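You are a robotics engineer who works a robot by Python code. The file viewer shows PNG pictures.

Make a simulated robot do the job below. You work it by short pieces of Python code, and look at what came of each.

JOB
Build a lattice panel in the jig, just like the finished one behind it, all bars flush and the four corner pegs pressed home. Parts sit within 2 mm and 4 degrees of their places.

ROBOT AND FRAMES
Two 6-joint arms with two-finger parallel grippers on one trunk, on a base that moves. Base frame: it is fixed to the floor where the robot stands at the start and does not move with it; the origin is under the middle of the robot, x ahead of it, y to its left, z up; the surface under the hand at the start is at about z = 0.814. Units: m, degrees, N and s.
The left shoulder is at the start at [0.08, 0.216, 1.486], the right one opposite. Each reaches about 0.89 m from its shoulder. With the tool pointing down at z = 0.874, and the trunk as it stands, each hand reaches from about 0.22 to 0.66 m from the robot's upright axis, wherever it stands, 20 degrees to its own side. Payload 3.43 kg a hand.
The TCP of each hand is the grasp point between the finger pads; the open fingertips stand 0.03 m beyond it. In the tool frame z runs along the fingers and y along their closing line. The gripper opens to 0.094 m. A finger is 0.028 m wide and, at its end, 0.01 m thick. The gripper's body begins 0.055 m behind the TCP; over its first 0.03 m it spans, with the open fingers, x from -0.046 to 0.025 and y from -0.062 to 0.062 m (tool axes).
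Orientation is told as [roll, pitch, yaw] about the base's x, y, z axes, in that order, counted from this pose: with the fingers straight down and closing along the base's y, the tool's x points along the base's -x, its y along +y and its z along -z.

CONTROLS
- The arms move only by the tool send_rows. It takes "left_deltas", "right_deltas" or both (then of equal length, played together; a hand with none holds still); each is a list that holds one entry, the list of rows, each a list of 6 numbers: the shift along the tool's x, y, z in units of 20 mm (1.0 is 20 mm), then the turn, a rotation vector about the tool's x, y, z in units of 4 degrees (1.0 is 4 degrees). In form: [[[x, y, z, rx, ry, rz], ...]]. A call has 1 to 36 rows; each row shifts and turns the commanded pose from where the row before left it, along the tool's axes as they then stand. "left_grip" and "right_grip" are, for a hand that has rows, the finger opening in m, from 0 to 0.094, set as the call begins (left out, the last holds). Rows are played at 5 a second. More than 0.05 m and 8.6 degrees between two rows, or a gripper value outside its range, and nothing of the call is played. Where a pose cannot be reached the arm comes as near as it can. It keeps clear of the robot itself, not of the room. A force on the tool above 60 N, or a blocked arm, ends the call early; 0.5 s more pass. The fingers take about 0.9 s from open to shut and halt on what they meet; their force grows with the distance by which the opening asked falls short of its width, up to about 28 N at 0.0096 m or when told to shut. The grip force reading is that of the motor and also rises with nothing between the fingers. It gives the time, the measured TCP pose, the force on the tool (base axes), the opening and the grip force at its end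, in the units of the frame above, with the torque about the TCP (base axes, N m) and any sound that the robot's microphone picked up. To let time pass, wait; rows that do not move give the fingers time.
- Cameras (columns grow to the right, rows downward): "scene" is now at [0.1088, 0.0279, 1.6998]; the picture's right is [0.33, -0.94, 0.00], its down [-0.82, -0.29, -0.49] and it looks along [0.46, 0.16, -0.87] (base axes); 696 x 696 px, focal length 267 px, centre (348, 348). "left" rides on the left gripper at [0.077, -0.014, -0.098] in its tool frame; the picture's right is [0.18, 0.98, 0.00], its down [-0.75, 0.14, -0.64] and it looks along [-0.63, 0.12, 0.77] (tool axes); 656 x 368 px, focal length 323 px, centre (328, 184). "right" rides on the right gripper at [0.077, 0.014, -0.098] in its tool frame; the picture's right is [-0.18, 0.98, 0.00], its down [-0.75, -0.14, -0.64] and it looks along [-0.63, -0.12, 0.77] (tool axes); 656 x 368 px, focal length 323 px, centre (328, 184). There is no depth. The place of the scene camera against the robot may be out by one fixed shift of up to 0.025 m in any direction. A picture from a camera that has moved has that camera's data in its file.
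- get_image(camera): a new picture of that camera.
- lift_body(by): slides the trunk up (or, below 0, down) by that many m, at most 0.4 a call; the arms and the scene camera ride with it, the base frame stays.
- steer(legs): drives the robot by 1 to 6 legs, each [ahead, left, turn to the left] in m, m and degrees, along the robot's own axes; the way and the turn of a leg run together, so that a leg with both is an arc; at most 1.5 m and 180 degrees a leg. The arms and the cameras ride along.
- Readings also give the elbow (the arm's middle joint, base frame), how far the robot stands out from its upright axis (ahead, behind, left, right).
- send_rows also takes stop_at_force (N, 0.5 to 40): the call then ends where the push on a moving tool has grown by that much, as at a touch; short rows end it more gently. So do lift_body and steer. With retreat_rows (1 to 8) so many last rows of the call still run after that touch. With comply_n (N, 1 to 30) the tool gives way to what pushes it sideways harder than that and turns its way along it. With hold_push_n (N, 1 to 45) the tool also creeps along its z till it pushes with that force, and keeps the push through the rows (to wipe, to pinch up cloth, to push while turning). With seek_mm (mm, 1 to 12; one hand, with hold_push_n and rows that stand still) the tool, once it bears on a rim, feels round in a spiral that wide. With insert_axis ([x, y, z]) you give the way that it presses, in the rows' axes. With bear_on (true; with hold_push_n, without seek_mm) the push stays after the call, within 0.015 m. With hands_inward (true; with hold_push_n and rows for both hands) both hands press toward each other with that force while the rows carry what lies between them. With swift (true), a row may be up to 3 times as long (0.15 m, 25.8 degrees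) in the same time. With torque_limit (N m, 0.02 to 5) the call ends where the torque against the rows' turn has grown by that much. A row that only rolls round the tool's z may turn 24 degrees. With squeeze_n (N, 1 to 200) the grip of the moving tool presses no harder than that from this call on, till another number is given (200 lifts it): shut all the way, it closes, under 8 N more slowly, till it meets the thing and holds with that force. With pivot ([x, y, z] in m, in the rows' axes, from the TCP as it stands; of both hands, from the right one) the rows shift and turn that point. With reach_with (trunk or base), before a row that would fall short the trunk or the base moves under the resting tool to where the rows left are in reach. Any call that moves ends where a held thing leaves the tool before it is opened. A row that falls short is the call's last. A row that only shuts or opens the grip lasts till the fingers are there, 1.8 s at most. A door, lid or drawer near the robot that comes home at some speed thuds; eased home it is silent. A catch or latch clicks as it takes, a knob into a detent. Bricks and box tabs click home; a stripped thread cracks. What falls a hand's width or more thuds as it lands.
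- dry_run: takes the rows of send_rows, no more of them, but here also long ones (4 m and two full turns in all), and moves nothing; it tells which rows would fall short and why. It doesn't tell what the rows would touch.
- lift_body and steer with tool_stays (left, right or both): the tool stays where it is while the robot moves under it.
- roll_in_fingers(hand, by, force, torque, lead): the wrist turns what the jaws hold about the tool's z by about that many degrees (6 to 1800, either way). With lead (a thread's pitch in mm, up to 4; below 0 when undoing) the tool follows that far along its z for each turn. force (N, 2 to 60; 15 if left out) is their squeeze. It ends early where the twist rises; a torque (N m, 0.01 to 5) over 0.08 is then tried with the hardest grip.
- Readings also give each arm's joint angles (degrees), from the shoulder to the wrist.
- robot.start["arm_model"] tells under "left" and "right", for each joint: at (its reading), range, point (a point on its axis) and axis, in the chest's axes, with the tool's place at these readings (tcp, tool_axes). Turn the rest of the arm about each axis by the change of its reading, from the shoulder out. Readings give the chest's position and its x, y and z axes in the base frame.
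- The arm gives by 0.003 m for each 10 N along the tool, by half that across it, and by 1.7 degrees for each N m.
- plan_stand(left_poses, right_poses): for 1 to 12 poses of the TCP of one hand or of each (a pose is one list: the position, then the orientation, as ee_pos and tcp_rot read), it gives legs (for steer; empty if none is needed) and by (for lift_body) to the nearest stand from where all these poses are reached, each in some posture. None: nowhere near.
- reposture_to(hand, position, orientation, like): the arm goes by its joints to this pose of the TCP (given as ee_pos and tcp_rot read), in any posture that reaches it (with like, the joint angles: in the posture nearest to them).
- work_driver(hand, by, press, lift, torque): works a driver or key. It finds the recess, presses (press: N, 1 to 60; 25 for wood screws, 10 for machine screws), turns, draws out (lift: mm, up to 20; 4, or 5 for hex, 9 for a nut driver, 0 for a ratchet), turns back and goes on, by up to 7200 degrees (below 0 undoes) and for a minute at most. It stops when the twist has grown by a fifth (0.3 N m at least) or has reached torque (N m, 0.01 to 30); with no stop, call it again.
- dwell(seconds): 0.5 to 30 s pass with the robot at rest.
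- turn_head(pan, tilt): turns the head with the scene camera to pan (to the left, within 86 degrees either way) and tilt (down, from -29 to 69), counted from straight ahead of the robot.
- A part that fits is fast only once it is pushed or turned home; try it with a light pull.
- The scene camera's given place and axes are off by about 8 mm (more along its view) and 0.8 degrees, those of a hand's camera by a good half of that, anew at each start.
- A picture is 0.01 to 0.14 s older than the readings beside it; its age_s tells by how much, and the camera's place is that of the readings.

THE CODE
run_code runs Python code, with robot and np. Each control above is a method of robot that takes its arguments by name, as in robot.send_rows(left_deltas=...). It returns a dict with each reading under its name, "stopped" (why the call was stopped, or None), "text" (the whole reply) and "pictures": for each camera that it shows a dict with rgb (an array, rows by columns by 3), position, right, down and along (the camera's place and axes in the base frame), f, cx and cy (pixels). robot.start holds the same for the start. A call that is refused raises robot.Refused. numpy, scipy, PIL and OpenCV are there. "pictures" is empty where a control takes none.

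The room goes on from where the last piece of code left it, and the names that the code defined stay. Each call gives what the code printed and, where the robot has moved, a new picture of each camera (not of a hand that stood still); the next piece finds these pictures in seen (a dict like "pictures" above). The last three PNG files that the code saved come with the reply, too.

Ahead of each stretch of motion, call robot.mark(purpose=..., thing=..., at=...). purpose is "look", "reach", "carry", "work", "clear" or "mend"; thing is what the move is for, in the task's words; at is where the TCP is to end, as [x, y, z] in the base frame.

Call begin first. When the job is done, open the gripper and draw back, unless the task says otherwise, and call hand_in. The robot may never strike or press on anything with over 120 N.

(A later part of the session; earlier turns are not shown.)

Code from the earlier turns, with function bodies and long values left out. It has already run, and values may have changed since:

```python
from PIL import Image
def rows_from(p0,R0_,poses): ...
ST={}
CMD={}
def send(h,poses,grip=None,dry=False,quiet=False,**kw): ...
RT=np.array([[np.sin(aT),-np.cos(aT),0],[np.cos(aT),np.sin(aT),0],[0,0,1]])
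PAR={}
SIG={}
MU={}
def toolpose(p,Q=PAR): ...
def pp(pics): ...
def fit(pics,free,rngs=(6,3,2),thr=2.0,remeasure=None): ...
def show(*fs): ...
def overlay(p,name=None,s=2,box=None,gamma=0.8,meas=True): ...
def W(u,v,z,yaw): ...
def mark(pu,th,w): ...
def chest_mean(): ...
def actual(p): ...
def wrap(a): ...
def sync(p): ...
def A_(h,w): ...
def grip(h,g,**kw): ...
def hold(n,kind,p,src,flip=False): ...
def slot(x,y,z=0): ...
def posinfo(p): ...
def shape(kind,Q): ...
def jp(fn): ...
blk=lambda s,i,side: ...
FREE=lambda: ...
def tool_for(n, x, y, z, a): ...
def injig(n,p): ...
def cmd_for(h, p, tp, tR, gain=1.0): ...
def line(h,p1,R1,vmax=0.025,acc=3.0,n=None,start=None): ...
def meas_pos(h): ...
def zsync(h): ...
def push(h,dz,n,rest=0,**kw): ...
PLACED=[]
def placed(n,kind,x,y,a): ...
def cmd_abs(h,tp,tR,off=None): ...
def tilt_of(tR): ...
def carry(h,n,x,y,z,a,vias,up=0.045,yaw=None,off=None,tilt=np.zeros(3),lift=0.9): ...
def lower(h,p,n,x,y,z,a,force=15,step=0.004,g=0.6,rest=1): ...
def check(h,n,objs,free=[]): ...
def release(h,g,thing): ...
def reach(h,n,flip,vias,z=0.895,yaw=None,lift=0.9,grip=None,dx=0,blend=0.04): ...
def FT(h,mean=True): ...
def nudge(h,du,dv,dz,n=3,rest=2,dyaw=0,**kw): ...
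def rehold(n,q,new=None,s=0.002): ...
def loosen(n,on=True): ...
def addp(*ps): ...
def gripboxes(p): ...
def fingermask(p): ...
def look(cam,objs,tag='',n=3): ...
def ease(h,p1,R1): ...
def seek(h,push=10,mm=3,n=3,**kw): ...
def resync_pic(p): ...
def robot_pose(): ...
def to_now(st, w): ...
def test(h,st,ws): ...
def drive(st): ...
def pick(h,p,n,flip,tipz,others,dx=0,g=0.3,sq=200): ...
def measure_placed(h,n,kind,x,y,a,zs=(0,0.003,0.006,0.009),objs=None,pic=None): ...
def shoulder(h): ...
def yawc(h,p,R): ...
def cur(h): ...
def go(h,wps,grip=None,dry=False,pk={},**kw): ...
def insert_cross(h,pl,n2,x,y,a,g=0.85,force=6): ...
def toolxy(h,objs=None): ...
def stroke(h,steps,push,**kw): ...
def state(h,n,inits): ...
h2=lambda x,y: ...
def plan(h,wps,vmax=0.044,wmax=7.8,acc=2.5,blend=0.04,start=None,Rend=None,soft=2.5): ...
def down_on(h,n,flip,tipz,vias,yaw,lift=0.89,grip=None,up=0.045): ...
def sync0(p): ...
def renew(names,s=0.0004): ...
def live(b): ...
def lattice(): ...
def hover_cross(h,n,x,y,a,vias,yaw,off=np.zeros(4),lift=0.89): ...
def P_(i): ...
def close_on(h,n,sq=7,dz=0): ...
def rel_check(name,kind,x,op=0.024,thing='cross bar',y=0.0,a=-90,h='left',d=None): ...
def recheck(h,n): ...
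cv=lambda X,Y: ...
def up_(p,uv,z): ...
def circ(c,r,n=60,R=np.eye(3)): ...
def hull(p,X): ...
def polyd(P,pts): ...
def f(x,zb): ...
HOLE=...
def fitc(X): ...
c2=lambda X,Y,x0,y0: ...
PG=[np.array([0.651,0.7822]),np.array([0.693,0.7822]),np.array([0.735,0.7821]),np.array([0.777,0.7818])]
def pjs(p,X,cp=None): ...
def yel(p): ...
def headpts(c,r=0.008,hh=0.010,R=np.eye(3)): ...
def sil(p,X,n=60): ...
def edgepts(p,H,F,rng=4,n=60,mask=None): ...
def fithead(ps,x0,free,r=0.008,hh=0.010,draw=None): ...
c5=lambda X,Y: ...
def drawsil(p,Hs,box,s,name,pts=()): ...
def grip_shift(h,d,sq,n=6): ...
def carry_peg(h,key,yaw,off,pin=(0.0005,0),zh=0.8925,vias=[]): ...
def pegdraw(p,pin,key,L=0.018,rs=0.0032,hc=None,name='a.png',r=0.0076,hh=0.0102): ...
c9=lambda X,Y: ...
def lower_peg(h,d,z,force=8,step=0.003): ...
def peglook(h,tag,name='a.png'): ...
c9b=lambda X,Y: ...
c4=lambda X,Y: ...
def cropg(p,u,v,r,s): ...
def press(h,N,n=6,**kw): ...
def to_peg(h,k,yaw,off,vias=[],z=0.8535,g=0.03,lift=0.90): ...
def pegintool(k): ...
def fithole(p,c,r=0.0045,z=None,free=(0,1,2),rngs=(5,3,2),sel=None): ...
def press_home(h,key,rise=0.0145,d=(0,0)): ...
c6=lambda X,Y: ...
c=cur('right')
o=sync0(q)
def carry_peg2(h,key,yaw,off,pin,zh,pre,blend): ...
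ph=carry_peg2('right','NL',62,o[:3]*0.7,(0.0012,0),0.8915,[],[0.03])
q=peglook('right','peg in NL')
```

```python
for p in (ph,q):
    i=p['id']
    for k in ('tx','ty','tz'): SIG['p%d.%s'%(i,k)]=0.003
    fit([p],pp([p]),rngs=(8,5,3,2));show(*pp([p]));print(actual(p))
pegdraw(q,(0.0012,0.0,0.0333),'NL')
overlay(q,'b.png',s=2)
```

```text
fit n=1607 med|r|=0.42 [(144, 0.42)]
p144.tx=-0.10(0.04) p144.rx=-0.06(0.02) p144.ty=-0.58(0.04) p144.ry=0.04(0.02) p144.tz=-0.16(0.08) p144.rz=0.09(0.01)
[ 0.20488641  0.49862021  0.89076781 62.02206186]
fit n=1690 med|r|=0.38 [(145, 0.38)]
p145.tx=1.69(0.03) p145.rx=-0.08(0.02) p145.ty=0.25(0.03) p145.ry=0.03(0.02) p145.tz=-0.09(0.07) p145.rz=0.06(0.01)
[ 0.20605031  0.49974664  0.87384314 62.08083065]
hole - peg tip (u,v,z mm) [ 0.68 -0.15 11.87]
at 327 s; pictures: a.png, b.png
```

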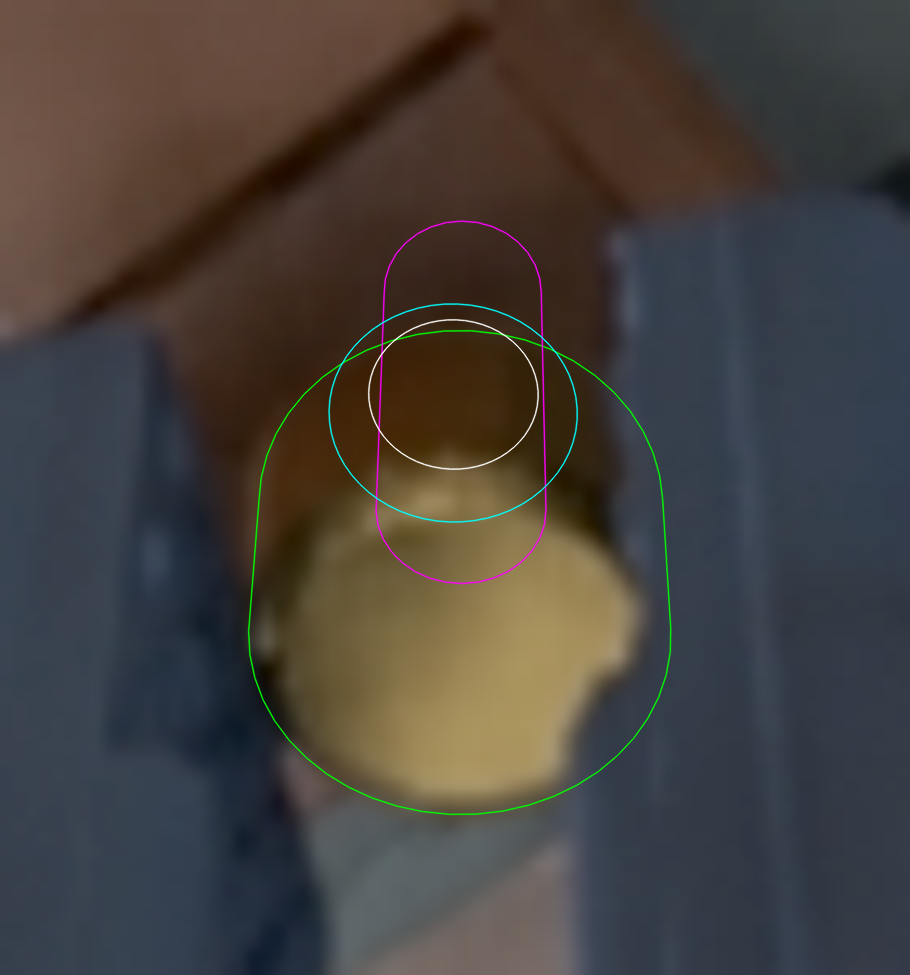

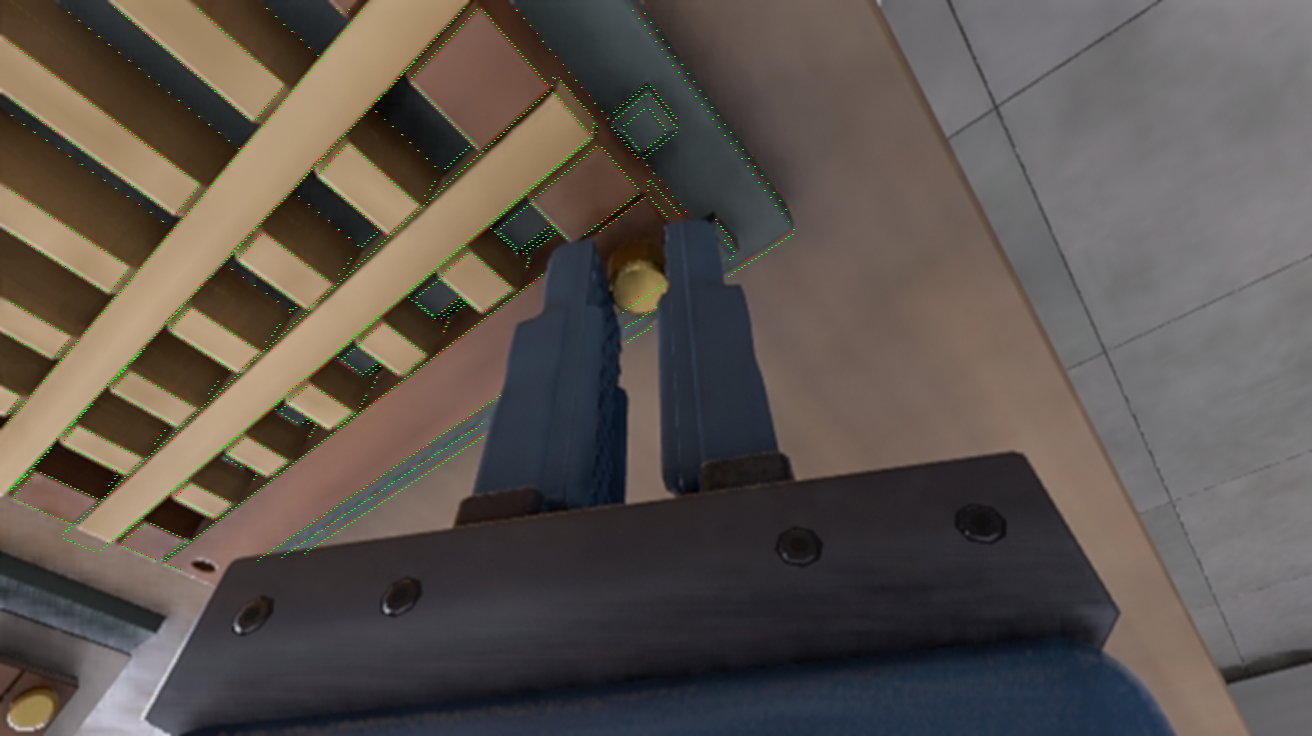

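```python
for k,v in (('z',0.0),('x',-0.134),('y',0.0),('b',0.0),('c',0.0)): PAR['C0.'+k]=MU['C0.'+k]=v
print({o:(round(PAR[o+'.z']*1e3,2),round(PAR[o+'.x']*1e3,2)) for o in PLACED})
def peglook(h,tag,name='a.png'):
    q=look(h,['J']+PLACED,tag,n=5);posinfo(q)
    for k in ('tx','ty','tz'): SIG['p%d.%s'%(q['id'],k)]=0.003
    fit([q],pp([q]),rngs=(8,5,3,2));show(*pp([q]));sync0(q);print('TCP over lattice top %.2f'%((toolpose(q)[0][2]-0.8344)*1e3))
    Image.fromarray((255*(q['rgb'][70:190,260:380]/255.)**0.7).astype(np.uint8)).resize((1080,1080),Image.BICUBIC).save(name);return q
q=press_home('right','NL',d=(1.2,-0.5),rise=0.0145)
```

```text
{'R0~87': (0.0, np.float64(0.1)), 'R1~87': (0.0, np.float64(0.15)), 'R2~87': (0.0, np.float64(0.16)), 'R3~87': (0.0, np.float64(0.31)), 'R4~87': (0.0, np.float64(-0.05)), 'R5~87': (0.0, np.float64(-0.18)), 'R6~87': (0.0, np.float64(-0.47)), 'C3~87': (0.0, np.float64(0.08)), 'C4~87': (0.0, np.float64(64.0)), 'C1': (0.0, np.float64(-98.89)), 'C0': (0.0, -134.0), 'C5': (0.0, np.float64(98.99)), 'C6': (0.0, np.float64(134.03)), 'KR': (0.0, np.float64(169.2)), 'KL': (0.0, np.float64(-168.83)), 'C2': (0.0, np.float64(-35.05))}
before press: F [-0.20189337  0.33307517 -0.03      ] z 0.8848816061019004
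right t=330.8 cmd uvz [0.2094 0.4998 0.8863] yaw 62.00 | ee-cmd [ -1.5   2.3 -13.2] fk-cmd [ -1.8   2.3 -12.4] rot [ 0.22 -0.42 -0.07] F [0.1, -6.5, 31.4] T [-0.21, -0.05, -0.04] w 0.0001 21.0 q [-53.1, 0.2, 0.0, 106.3, -0.3, -106.3, -3.8] chest [0.2899, -0.2254, 1.3856] stop: None
.8]
heard: snap
stops so far: 1
146 cam-cmd [ -1.2   2.3 -12. ] ee-cmd [ -1.5   2.3 -13.2] fk-cmd [ -1.8   2.3 -12.4] rot [ 0.19 -0.37 -0.03] 0.046
fit n=1854 med|r|=0.38 [(146, 0.38)]
p146.tx=0.71(0.03) p146.rx=-0.11(0.02) p146.ty=0.11(0.03) p146.ry=0.03(0.02) p146.tz=0.18(0.07) p146.rz=0.10(0.01)
actual-cmd (u,v,z,yaw) [ -1.48  -0.62 -12.41   0.08]
TCP over lattice top 39.49
aim z now about 0.8624264402047735
at 331 s; pictures: scene, right, a.png
```

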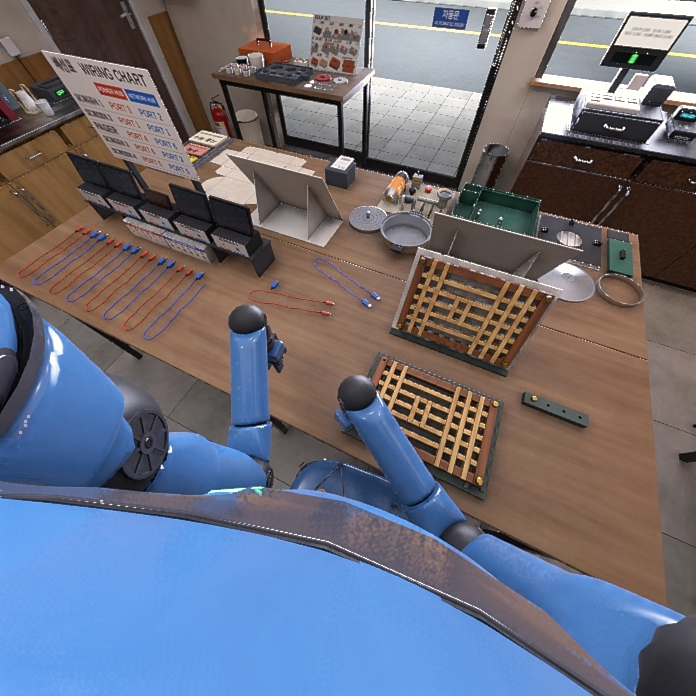

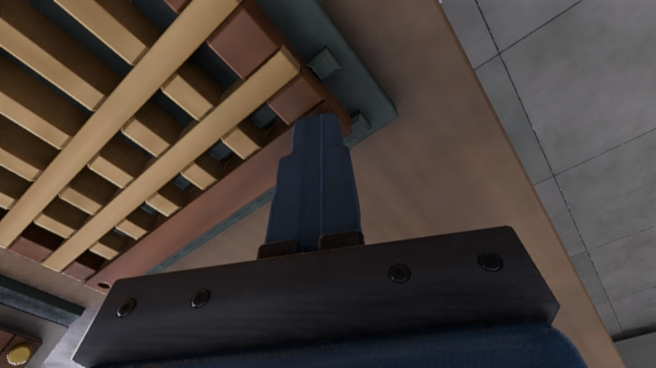

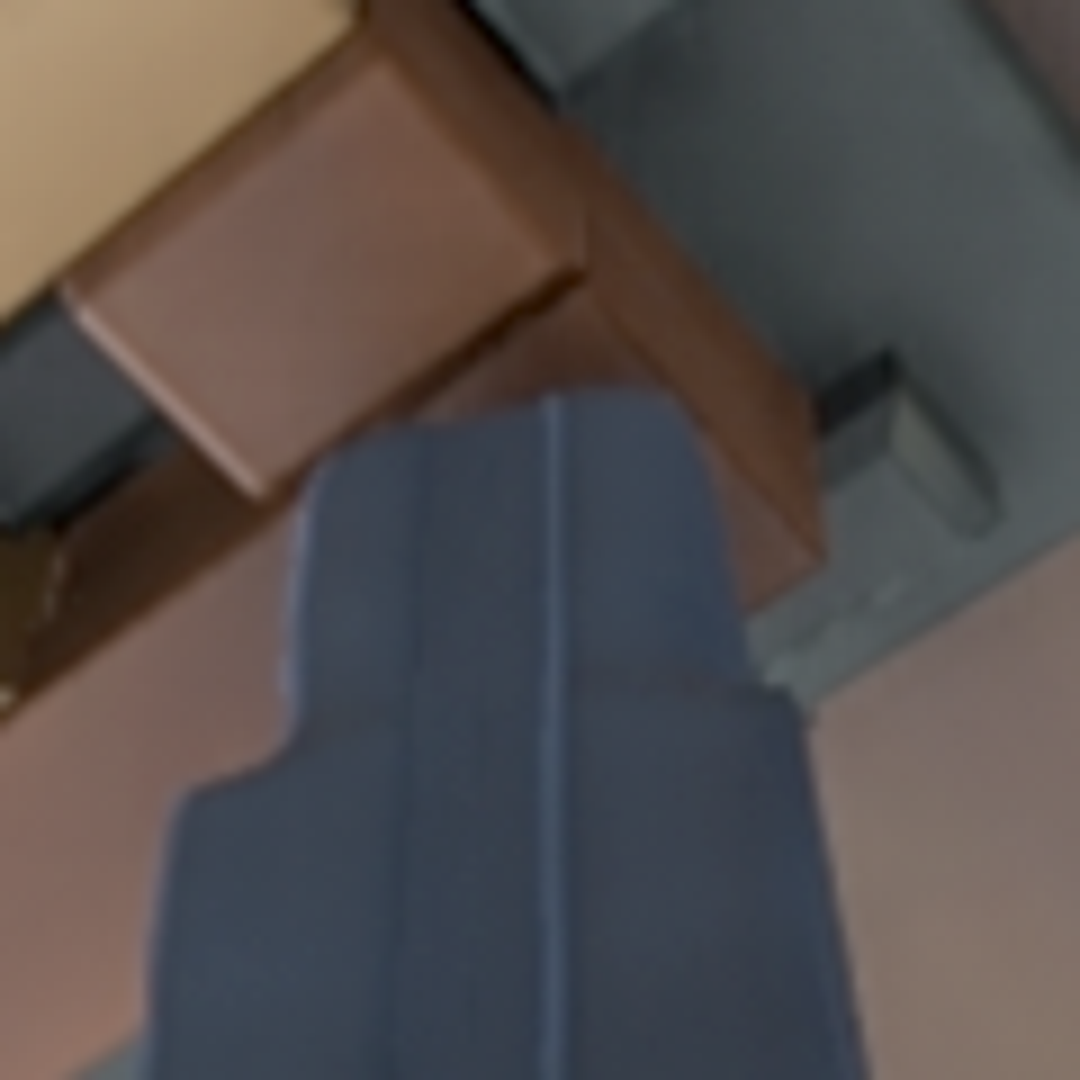

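```python
c=cur('right');w=(PG[0][0],PG[0][1],0.8555,45);mark('reach','corner peg',w)
c0,R=CMD['right'];ps=[(c0+[0,0,z],R) for z in (0.006,0.016)]
ws=[W(c[0],c[1],0.902,c[3]),W(w[0],w[1],0.899,45),W(*w)]
ps+=plan('right',ws,start=ps[-1],blend=[0.014,0.03],acc=1.5)
r=robot.dry_run(right_deltas=[rows_from(*CMD['right'],ps)]);print(r['text'][:200]);assert 'every row' in r['text']
send('right',ps,grip=0.032);print(FT('right'))
q0=peglook('right','open on peg0')
x=fithead([q0],[*PG[0],0.8208],[0,1],r=0.0074,hh=0.0108);tp,tR=toolpose(q0);print('head base in tool',np.round(tR.T@(x[:3]-tp)*1e3,2),'table',np.round((x[:3]-tp)*1e3,2))
```

```text
every row is in reach
right t=335.0 cmd uvz [0.6511 0.7826 0.8555] yaw 45.00 | ee-cmd [-0.1  2.8  1.1] fk-cmd [-0.5  2.1 -0.1] rot [-0.09 -0.09  0.11] F [0.0, -0.5, -0.1] T [-0.01, -0.01, 0.0] w 0.0319 0.1 q [21.9, 21.8, 0.0, 74.4, -0.1, -96.1, -61.9] chest [0.294, -0.2241, 1.3856] stop: None
(array([ 0.47840679, -0.1453511 , -0.1       ]), array([ 0.00666111, -0.01247516,  0.        ]))
147 cam-cmd [-1.7  4.6  0.8] ee-cmd [-0.1  2.8  1.1] fk-cmd [-0.5  2.1 -0.1] rot [-0.05 -0.21  0.12] 0.043
fit n=425 med|r|=0.67 [(147, 0.67)]
p147.tx=-1.55(0.17) p147.rx=0.00(0.03) p147.ty=0.45(0.07) p147.ry=0.01(0.03) p147.tz=-1.09(0.18) p147.rz=0.04(0.03)
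actual-cmd (u,v,z,yaw) [-4.51  0.12 -0.7   0.16]
TCP over lattice top 20.40
head [650.79 782.13 820.8    7.4   10.8 ] n 60 med 0.25
head base in tool [ 3.43 -2.42 34.  ] table [  4.2   -0.59 -34.  ]
at 335 s; pictures: scene, right, a.png
```

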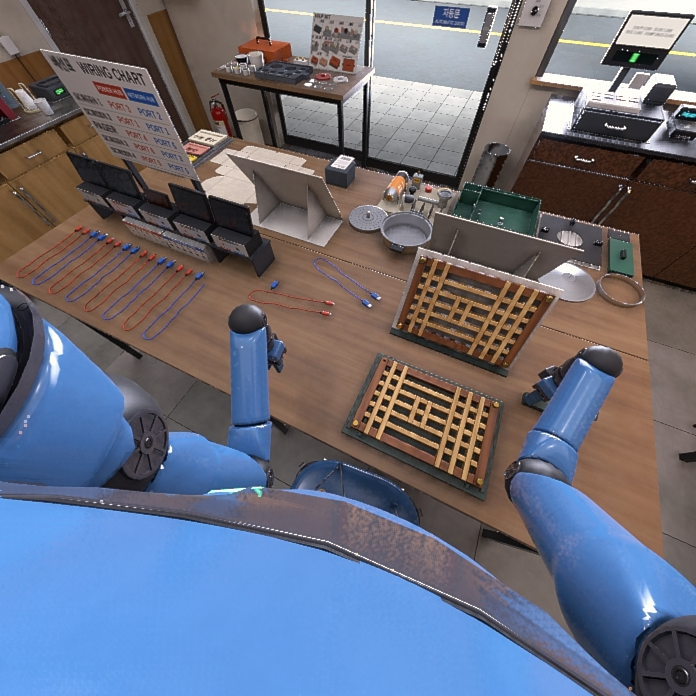

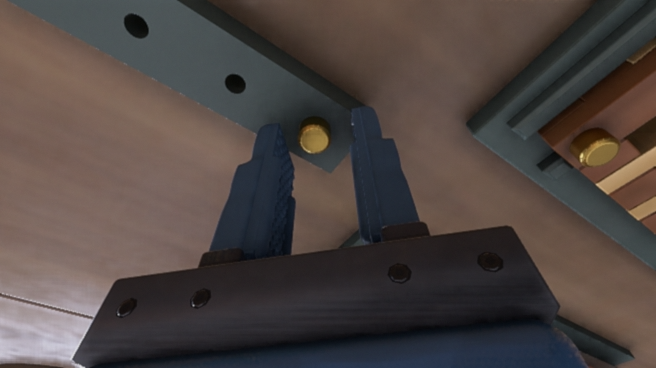

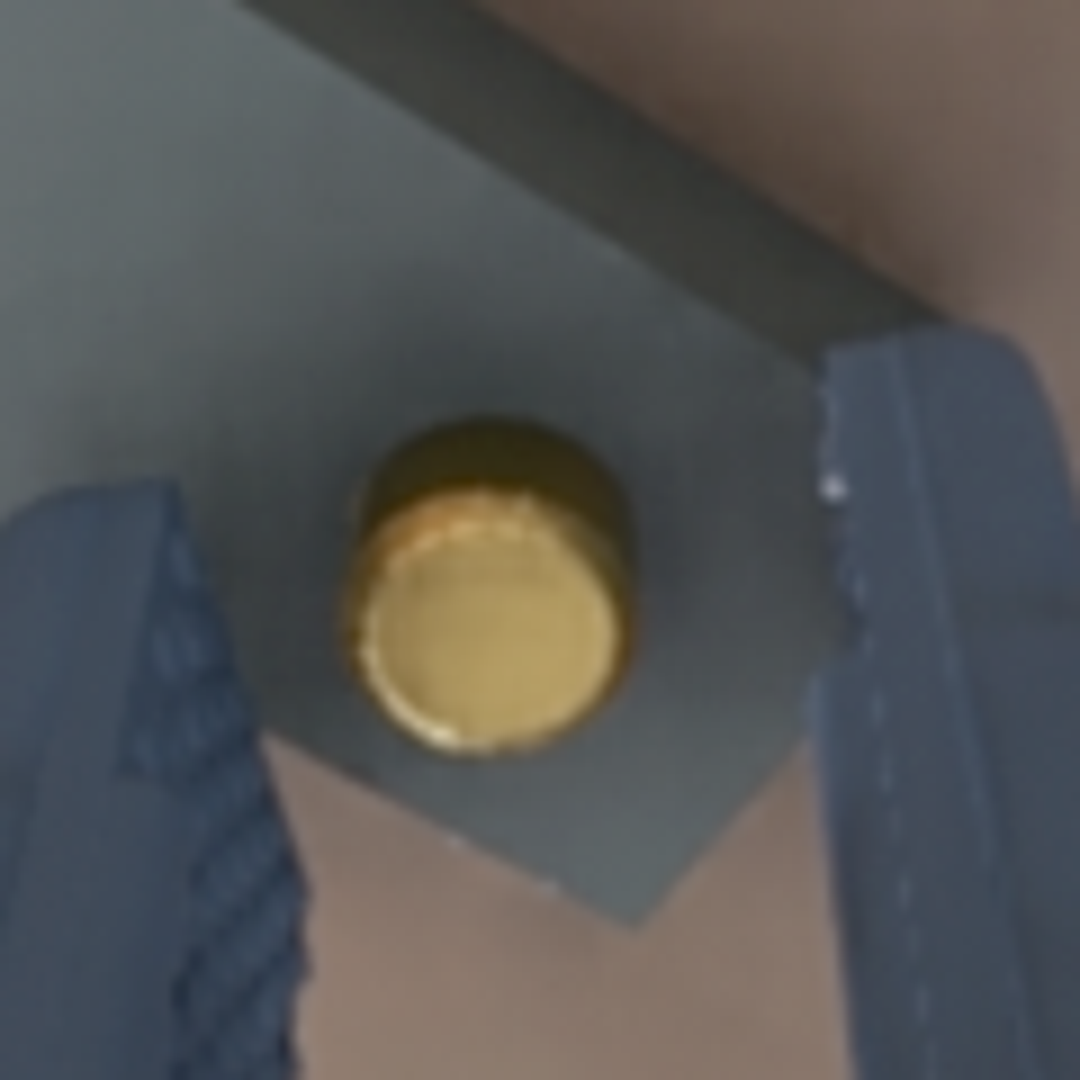

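```python
c,R=CMD['right'];d=RT.T@np.array([0.0040,-0.0005,-0.0026]);send('right',[(c+d*0.7,R),(c+d,R)])
qq=peglook('right','open on peg0')
x=fithead([qq],[*PG[0],0.8208],[0,1],r=0.0074,hh=0.0108);tp,tR=toolpose(qq);pin0=tR.T@(x[:3]-tp);print('head base in tool',np.round(pin0*1e3,2))
if abs(pin0[1])<0.0012:
    grip('right',0.0,squeeze_n=10);print(FT('right'))
    qg=peglook('right','grip peg0');Image.fromarray(np.hstack([cropg(p,320,143,35,7) for p in (qq,qg,P_(137))])).save('a.png')
```

```text
right t=335.7 cmd uvz [0.6551 0.7821 0.8529] yaw 45.00 | ee-cmd [-0.9  1.7  1.1] fk-cmd [-0.3  1.3  1.1] rot [ 0.01 -0.19  0.12] F [-0.2, -0.5, 0.5] T [0.0, 0.02, 0.0] w 0.0319 0.1 q [22.5, 21.9, 0.0, 74.0, 0.0, -95.7, -62.5] chest [0.294, -0.2241, 1.3856] stop: None
148 cam-cmd [-2.2  2.   0.9] ee-cmd [-0.9  1.7  1.1] fk-cmd [-0.3  1.3  1.1] rot [ 0.04 -0.17  0.19] 0.04
fit n=403 med|r|=0.62 [(148, 0.62)]
p148.tx=-1.42(0.19) p148.rx=0.00(0.03) p148.ty=0.36(0.07) p148.ry=0.01(0.03) p148.tz=-1.56(0.18) p148.rz=0.03(0.03)
actual-cmd (u,v,z,yaw) [-3.32 -0.5  -0.5   0.22]
TCP over lattice top 18.00
head [650.73 782.18 820.8    7.4   10.8 ] n 60 med 0.25
head base in tool [-1.09  0.39 31.61]
right t=337.6 cmd uvz [0.6551 0.7821 0.8529] yaw 45.00 | ee-cmd [-0.9  2.3  2.3] fk-cmd [-0.2  1.   1.5] rot [-0.1  -0.09  0.21] F [-0.6, -0.5, 1.2] T [0.0, 0.02, -0.03] w 0.015 8.5 q [22.5, 22.0, 0.0, 73.9, -0.1, -95.8, -62.6] chest [0.2938, -0.2239, 1.3856] stop: None
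(array([ 0.00423535, -0.15805715,  0.35      ]), array([-0.01913627,  0.00581404, -0.03      ]))
149 cam-cmd [-1.7  1.3  2.8] ee-cmd [-0.9  2.3  2.3] fk-cmd [-0.2  1.   1.5] rot [-0.17 -0.12  0.12] 0.033
fit n=414 med|r|=0.59 [(149, 0.59)]
p149.tx=-0.83(0.18) p149.rx=0.01(0.03) p149.ty=0.14(0.07) p149.ry=0.01(0.03) p149.tz=-1.05(0.18) p149.rz=0.02(0.03)
actual-cmd (u,v,z,yaw) [-2.63 -0.53  0.87  0.14]
TCP over lattice top 19.37
at 338 s; pictures: scene, right, a.png
```

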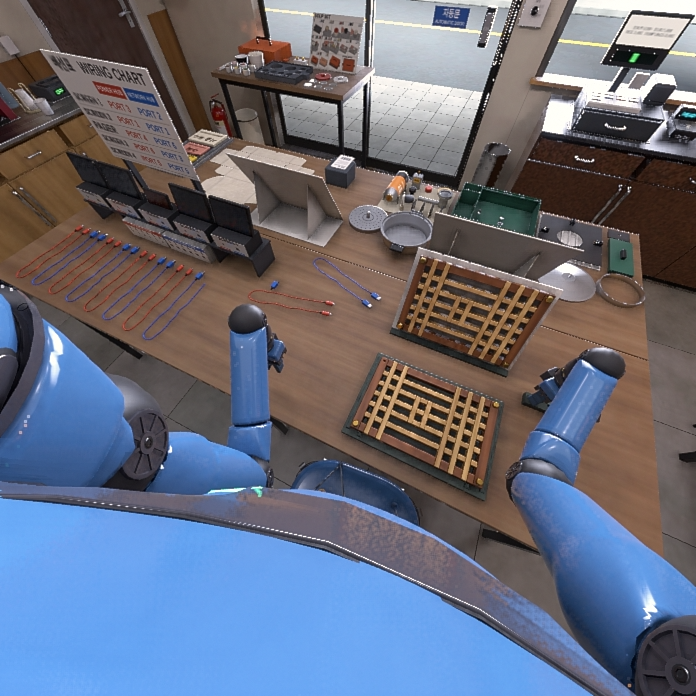

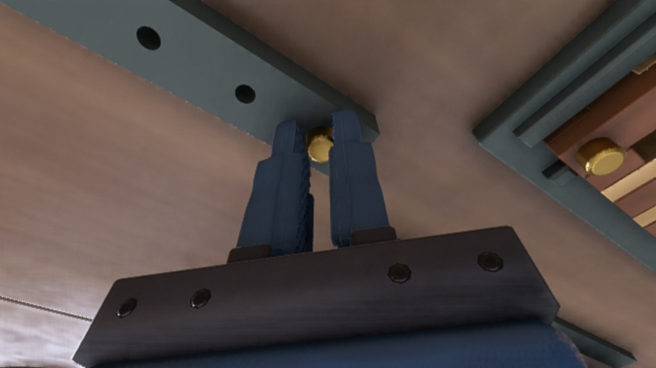

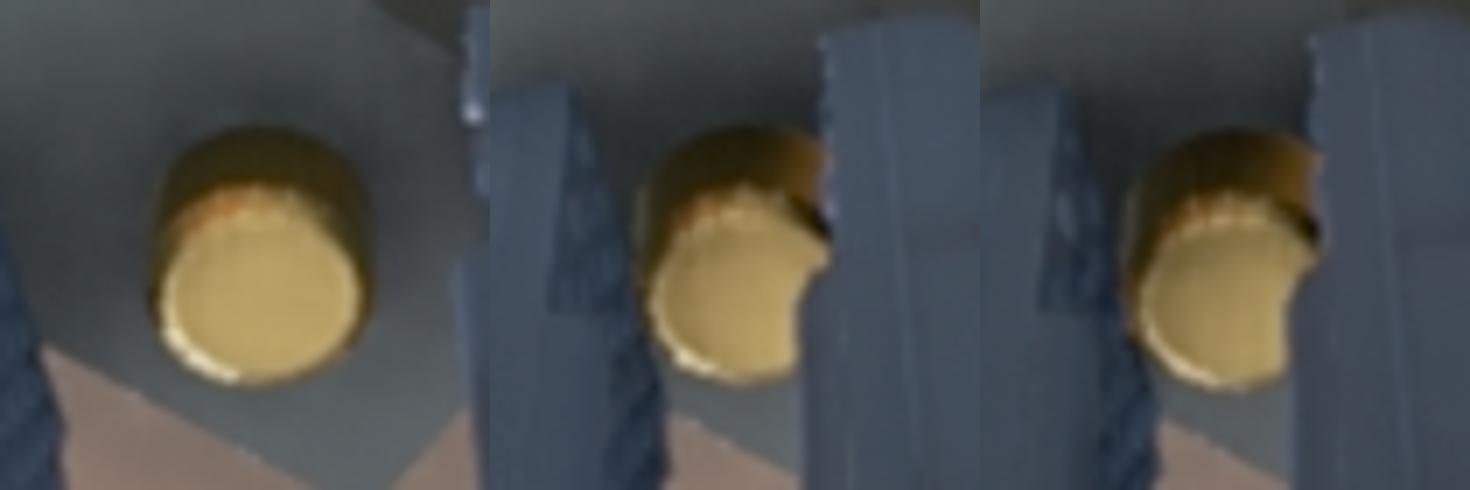

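```python
c=cur('right')
ph=carry_peg2('right','FL',45,(-0.0024,-0.0005,-0.0005),(-0.0012,0),0.8905,[(c[0],c[1],0.908,45),(0.52,0.715,0.908,45)],[0.023,0.06,0.03])
for k in ('tx','ty','tz'): SIG['p%d.%s'%(ph['id'],k)]=0.003
fit([ph],pp([ph]),rngs=(8,5,3,2));show(*pp([ph]));sync0(ph)
Image.fromarray((255*(ph['rgb'][60:180,260:380]/255.)**0.7).astype(np.uint8)).resize((1080,1080),Image.BICUBIC).save('b.png')
d=pegdraw(ph,(-0.0012,0.0,0.0323),'FL')
```

```text
right t=341.4 cmd uvz [0.2131 0.7148 0.891 ] yaw 45.00 | ee-cmd [1.7 1.8 1.2] fk-cmd [1.2 1.7 1.8] rot [-0.04 -0.22  0.18] F [-0.2, 0.5, -0.2] T [0.0, 0.0, 0.01] w 0.0149 8.5 q [-31.3, 23.8, 0.0, 78.0, -0.2, -101.7, -8.8] chest [0.2938, -0.2239, 1.3856] stop: None
150 cam-cmd [-0.5  2.3  2.1] ee-cmd [1.7 1.8 1.2] fk-cmd [1.2 1.7 1.8] rot [-0.06 -0.06  0.08] 0.035
fit n=636 med|r|=0.67 [(150, 0.67)]
p150.tx=-0.15(0.04) p150.rx=0.01(0.03) p150.ty=-0.66(0.06) p150.ry=0.01(0.03) p150.tz=-0.49(0.11) p150.rz=0.01(0.03)
actual-cmd (u,v,z,yaw) [-1.76  0.42  1.18  0.09]
fit n=636 med|r|=0.65 [(150, 0.65)]
p150.tx=-0.16(0.04) p150.rx=0.01(0.03) p150.ty=-0.66(0.07) p150.ry=0.01(0.03) p150.tz=-0.53(0.12) p150.rz=0.01(0.03)
actual-cmd (u,v,z,yaw) [-1.77  0.42  1.14  0.09]
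hole - peg tip (u,v,z mm) [-0.69 -0.96 -7.44]
at 341 s; pictures: scene, right, b.png, a.png
```

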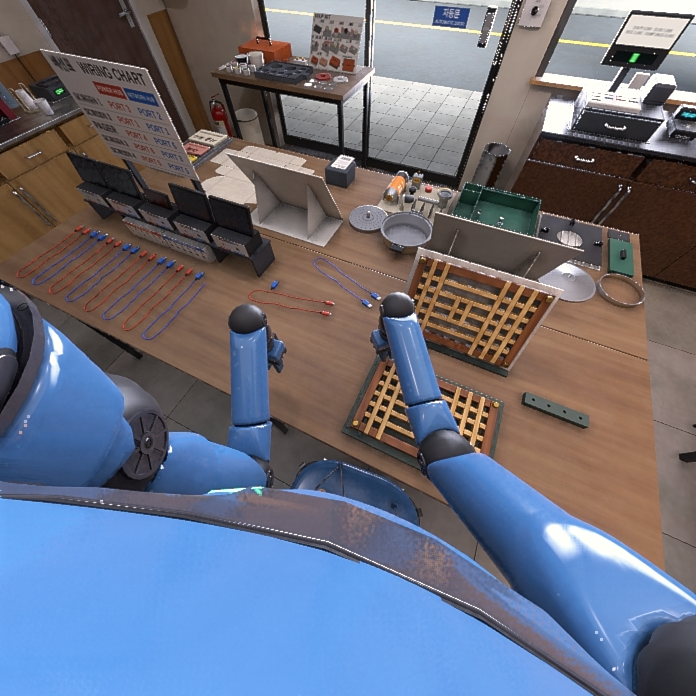

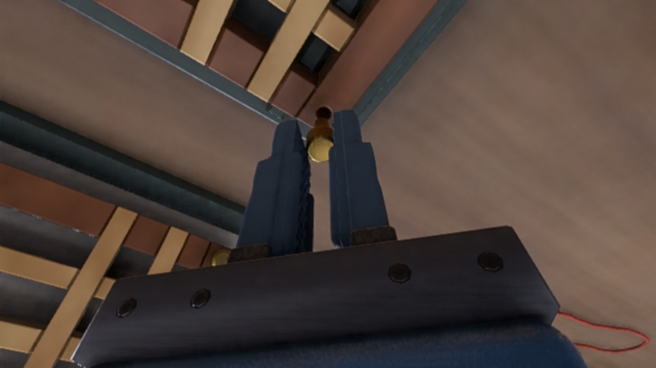

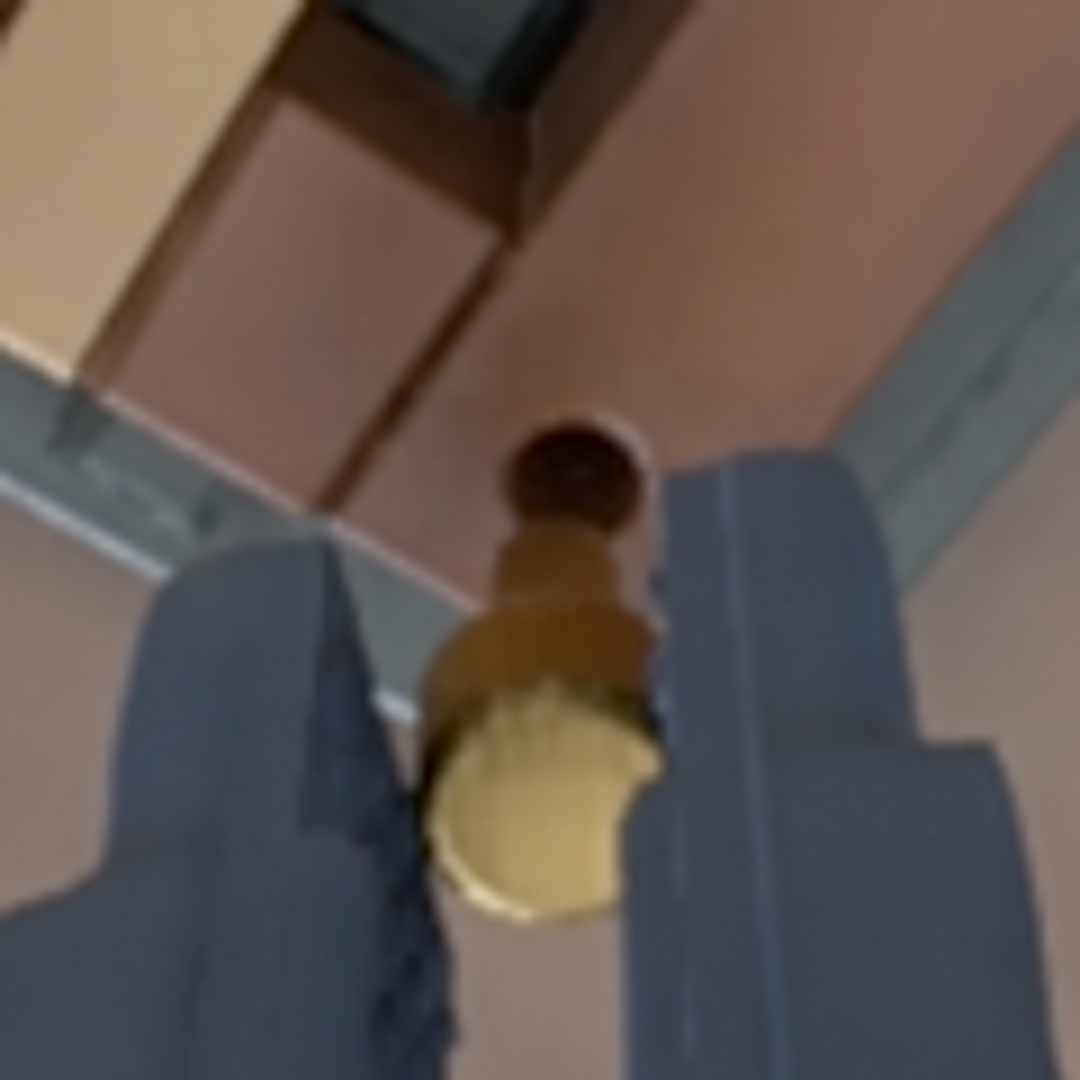

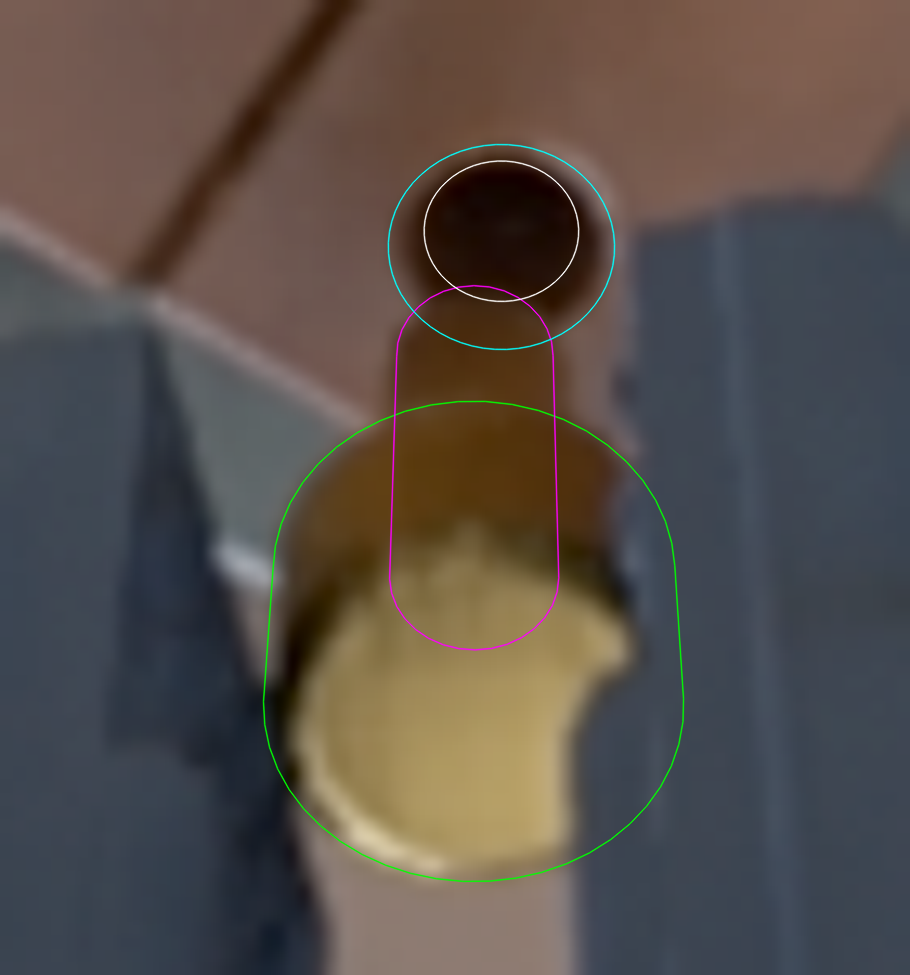

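```python
r=lower_peg('right',(-0.8,-1.2),0.8698)
q=peglook('right','peg in FL')
```

```text
right t=343.3 cmd uvz [0.2123 0.7136 0.8698] yaw 45.00 | ee-cmd [0.7 1.7 3.9] fk-cmd [-0.3  0.6  2.8] rot [-0.02 -0.26  0.09] F [-0.1, -1.7, 5.5] T [-0.03, -0.02, 0.04] w 0.015 8.2 q [-31.5, 23.4, 0.0, 75.1, -0.2, -98.4, -8.5] chest [0.2926, -0.2249, 1.3846] stop: None
F,T [ 1.6  -0.59  5.5 ] [ 0.01 -0.03  0.04]
151 cam-cmd [-0.5  1.7  5.8] ee-cmd [0.7 1.7 3.9] fk-cmd [-0.3  0.6  2.8] rot [ 0.06 -0.32  0.14] 0.045
fit n=729 med|r|=0.70 [(151, 0.7)]
p151.tx=-0.67(0.03) p151.rx=0.00(0.03) p151.ty=-0.42(0.06) p151.ry=0.02(0.03) p151.tz=0.73(0.09) p151.rz=-0.02(0.02)
actual-cmd (u,v,z,yaw) [-2.07 -0.39  4.31  0.12]
TCP over lattice top 39.71
at 343 s; pictures: scene, right, a.png
```

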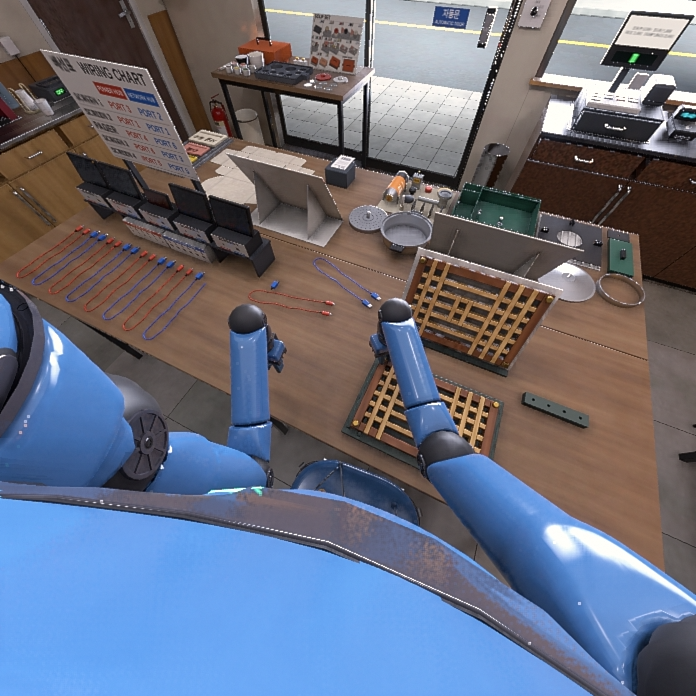

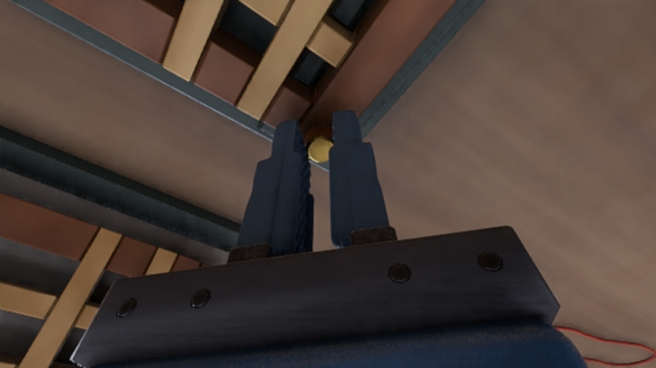

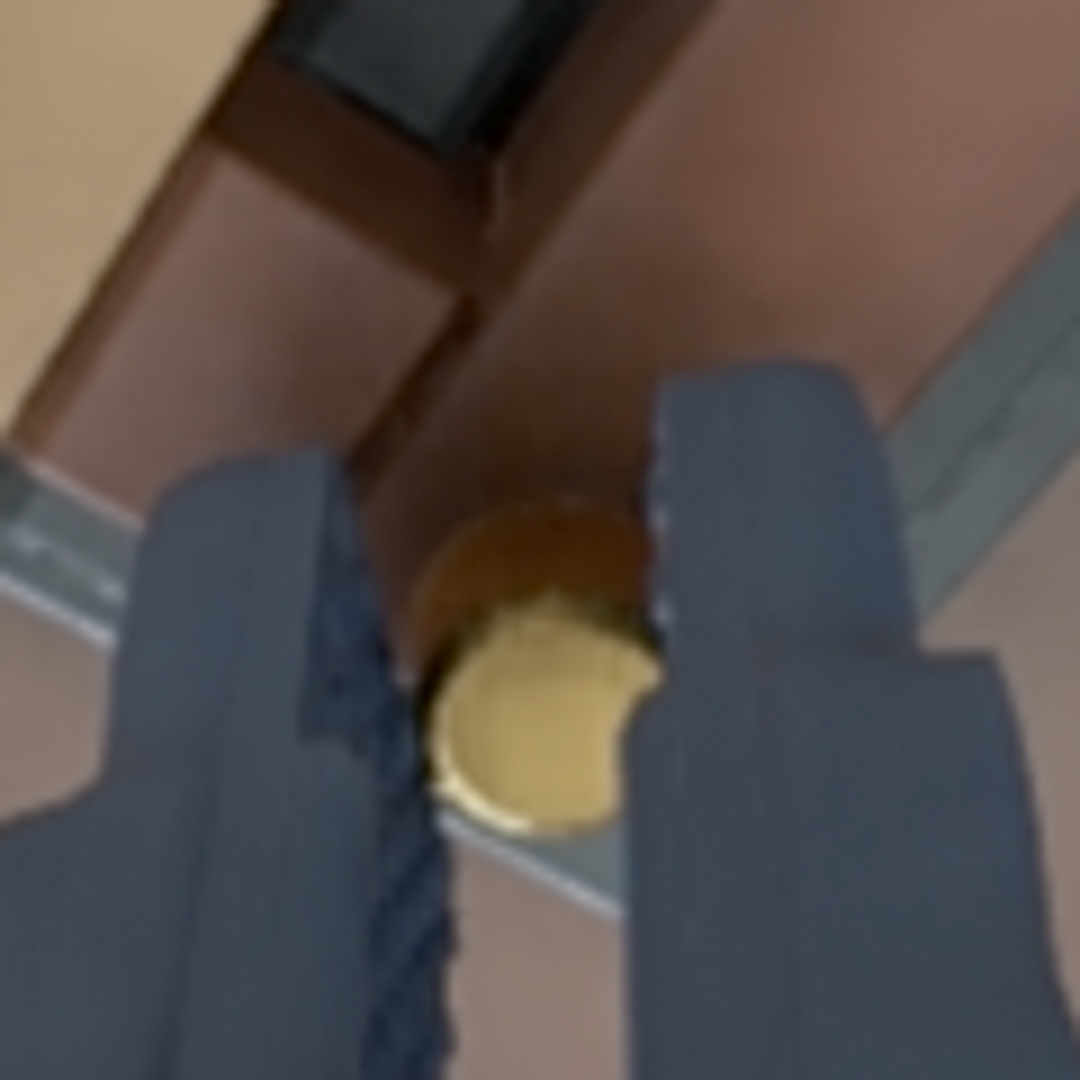

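```python
q=press_home('right','FL',d=(-0.3,1.2),rise=0.0155)
overlay(q,'b.png',s=2)
```

```text
before press: F [0.21608214 0.43601434 0.03      ] z 0.8855933122402098
right t=347.6 cmd uvz [0.212  0.7148 0.8853] yaw 45.00 | ee-cmd [ -1.4   1.  -12.5] fk-cmd [ -1.    0.6 -10.6] rot [ 0.02 -0.46  0.07] F [-1.7, -6.3, 29.4] T [-0.23, 0.13, 0.0] w 0.0001 21.2 q [-31.4, 23.7, 0.0, 74.4, -0.3, -98.0, -8.6] chest [0.2898, -0.2258, 1.3866] stop: None
.8]
heard: snap
stops so far: 1
152 cam-cmd [ -3.3   0.3 -11.2] ee-cmd [ -1.4   1.  -12.5] fk-cmd [ -1.    0.6 -10.6] rot [ 0.09 -0.48  0.12] 0.035
fit n=770 med|r|=0.63 [(152, 0.63)]
p152.tx=-0.27(0.03) p152.rx=-0.00(0.03) p152.ty=-0.34(0.05) p152.ry=0.02(0.03) p152.tz=-0.22(0.09) p152.rz=0.01(0.02)
actual-cmd (u,v,z,yaw) [ -1.02  -2.09 -11.5    0.13]
TCP over lattice top 39.40
aim z now about 0.8618641927353945
at 348 s; pictures: scene, right, a.png, b.png
```

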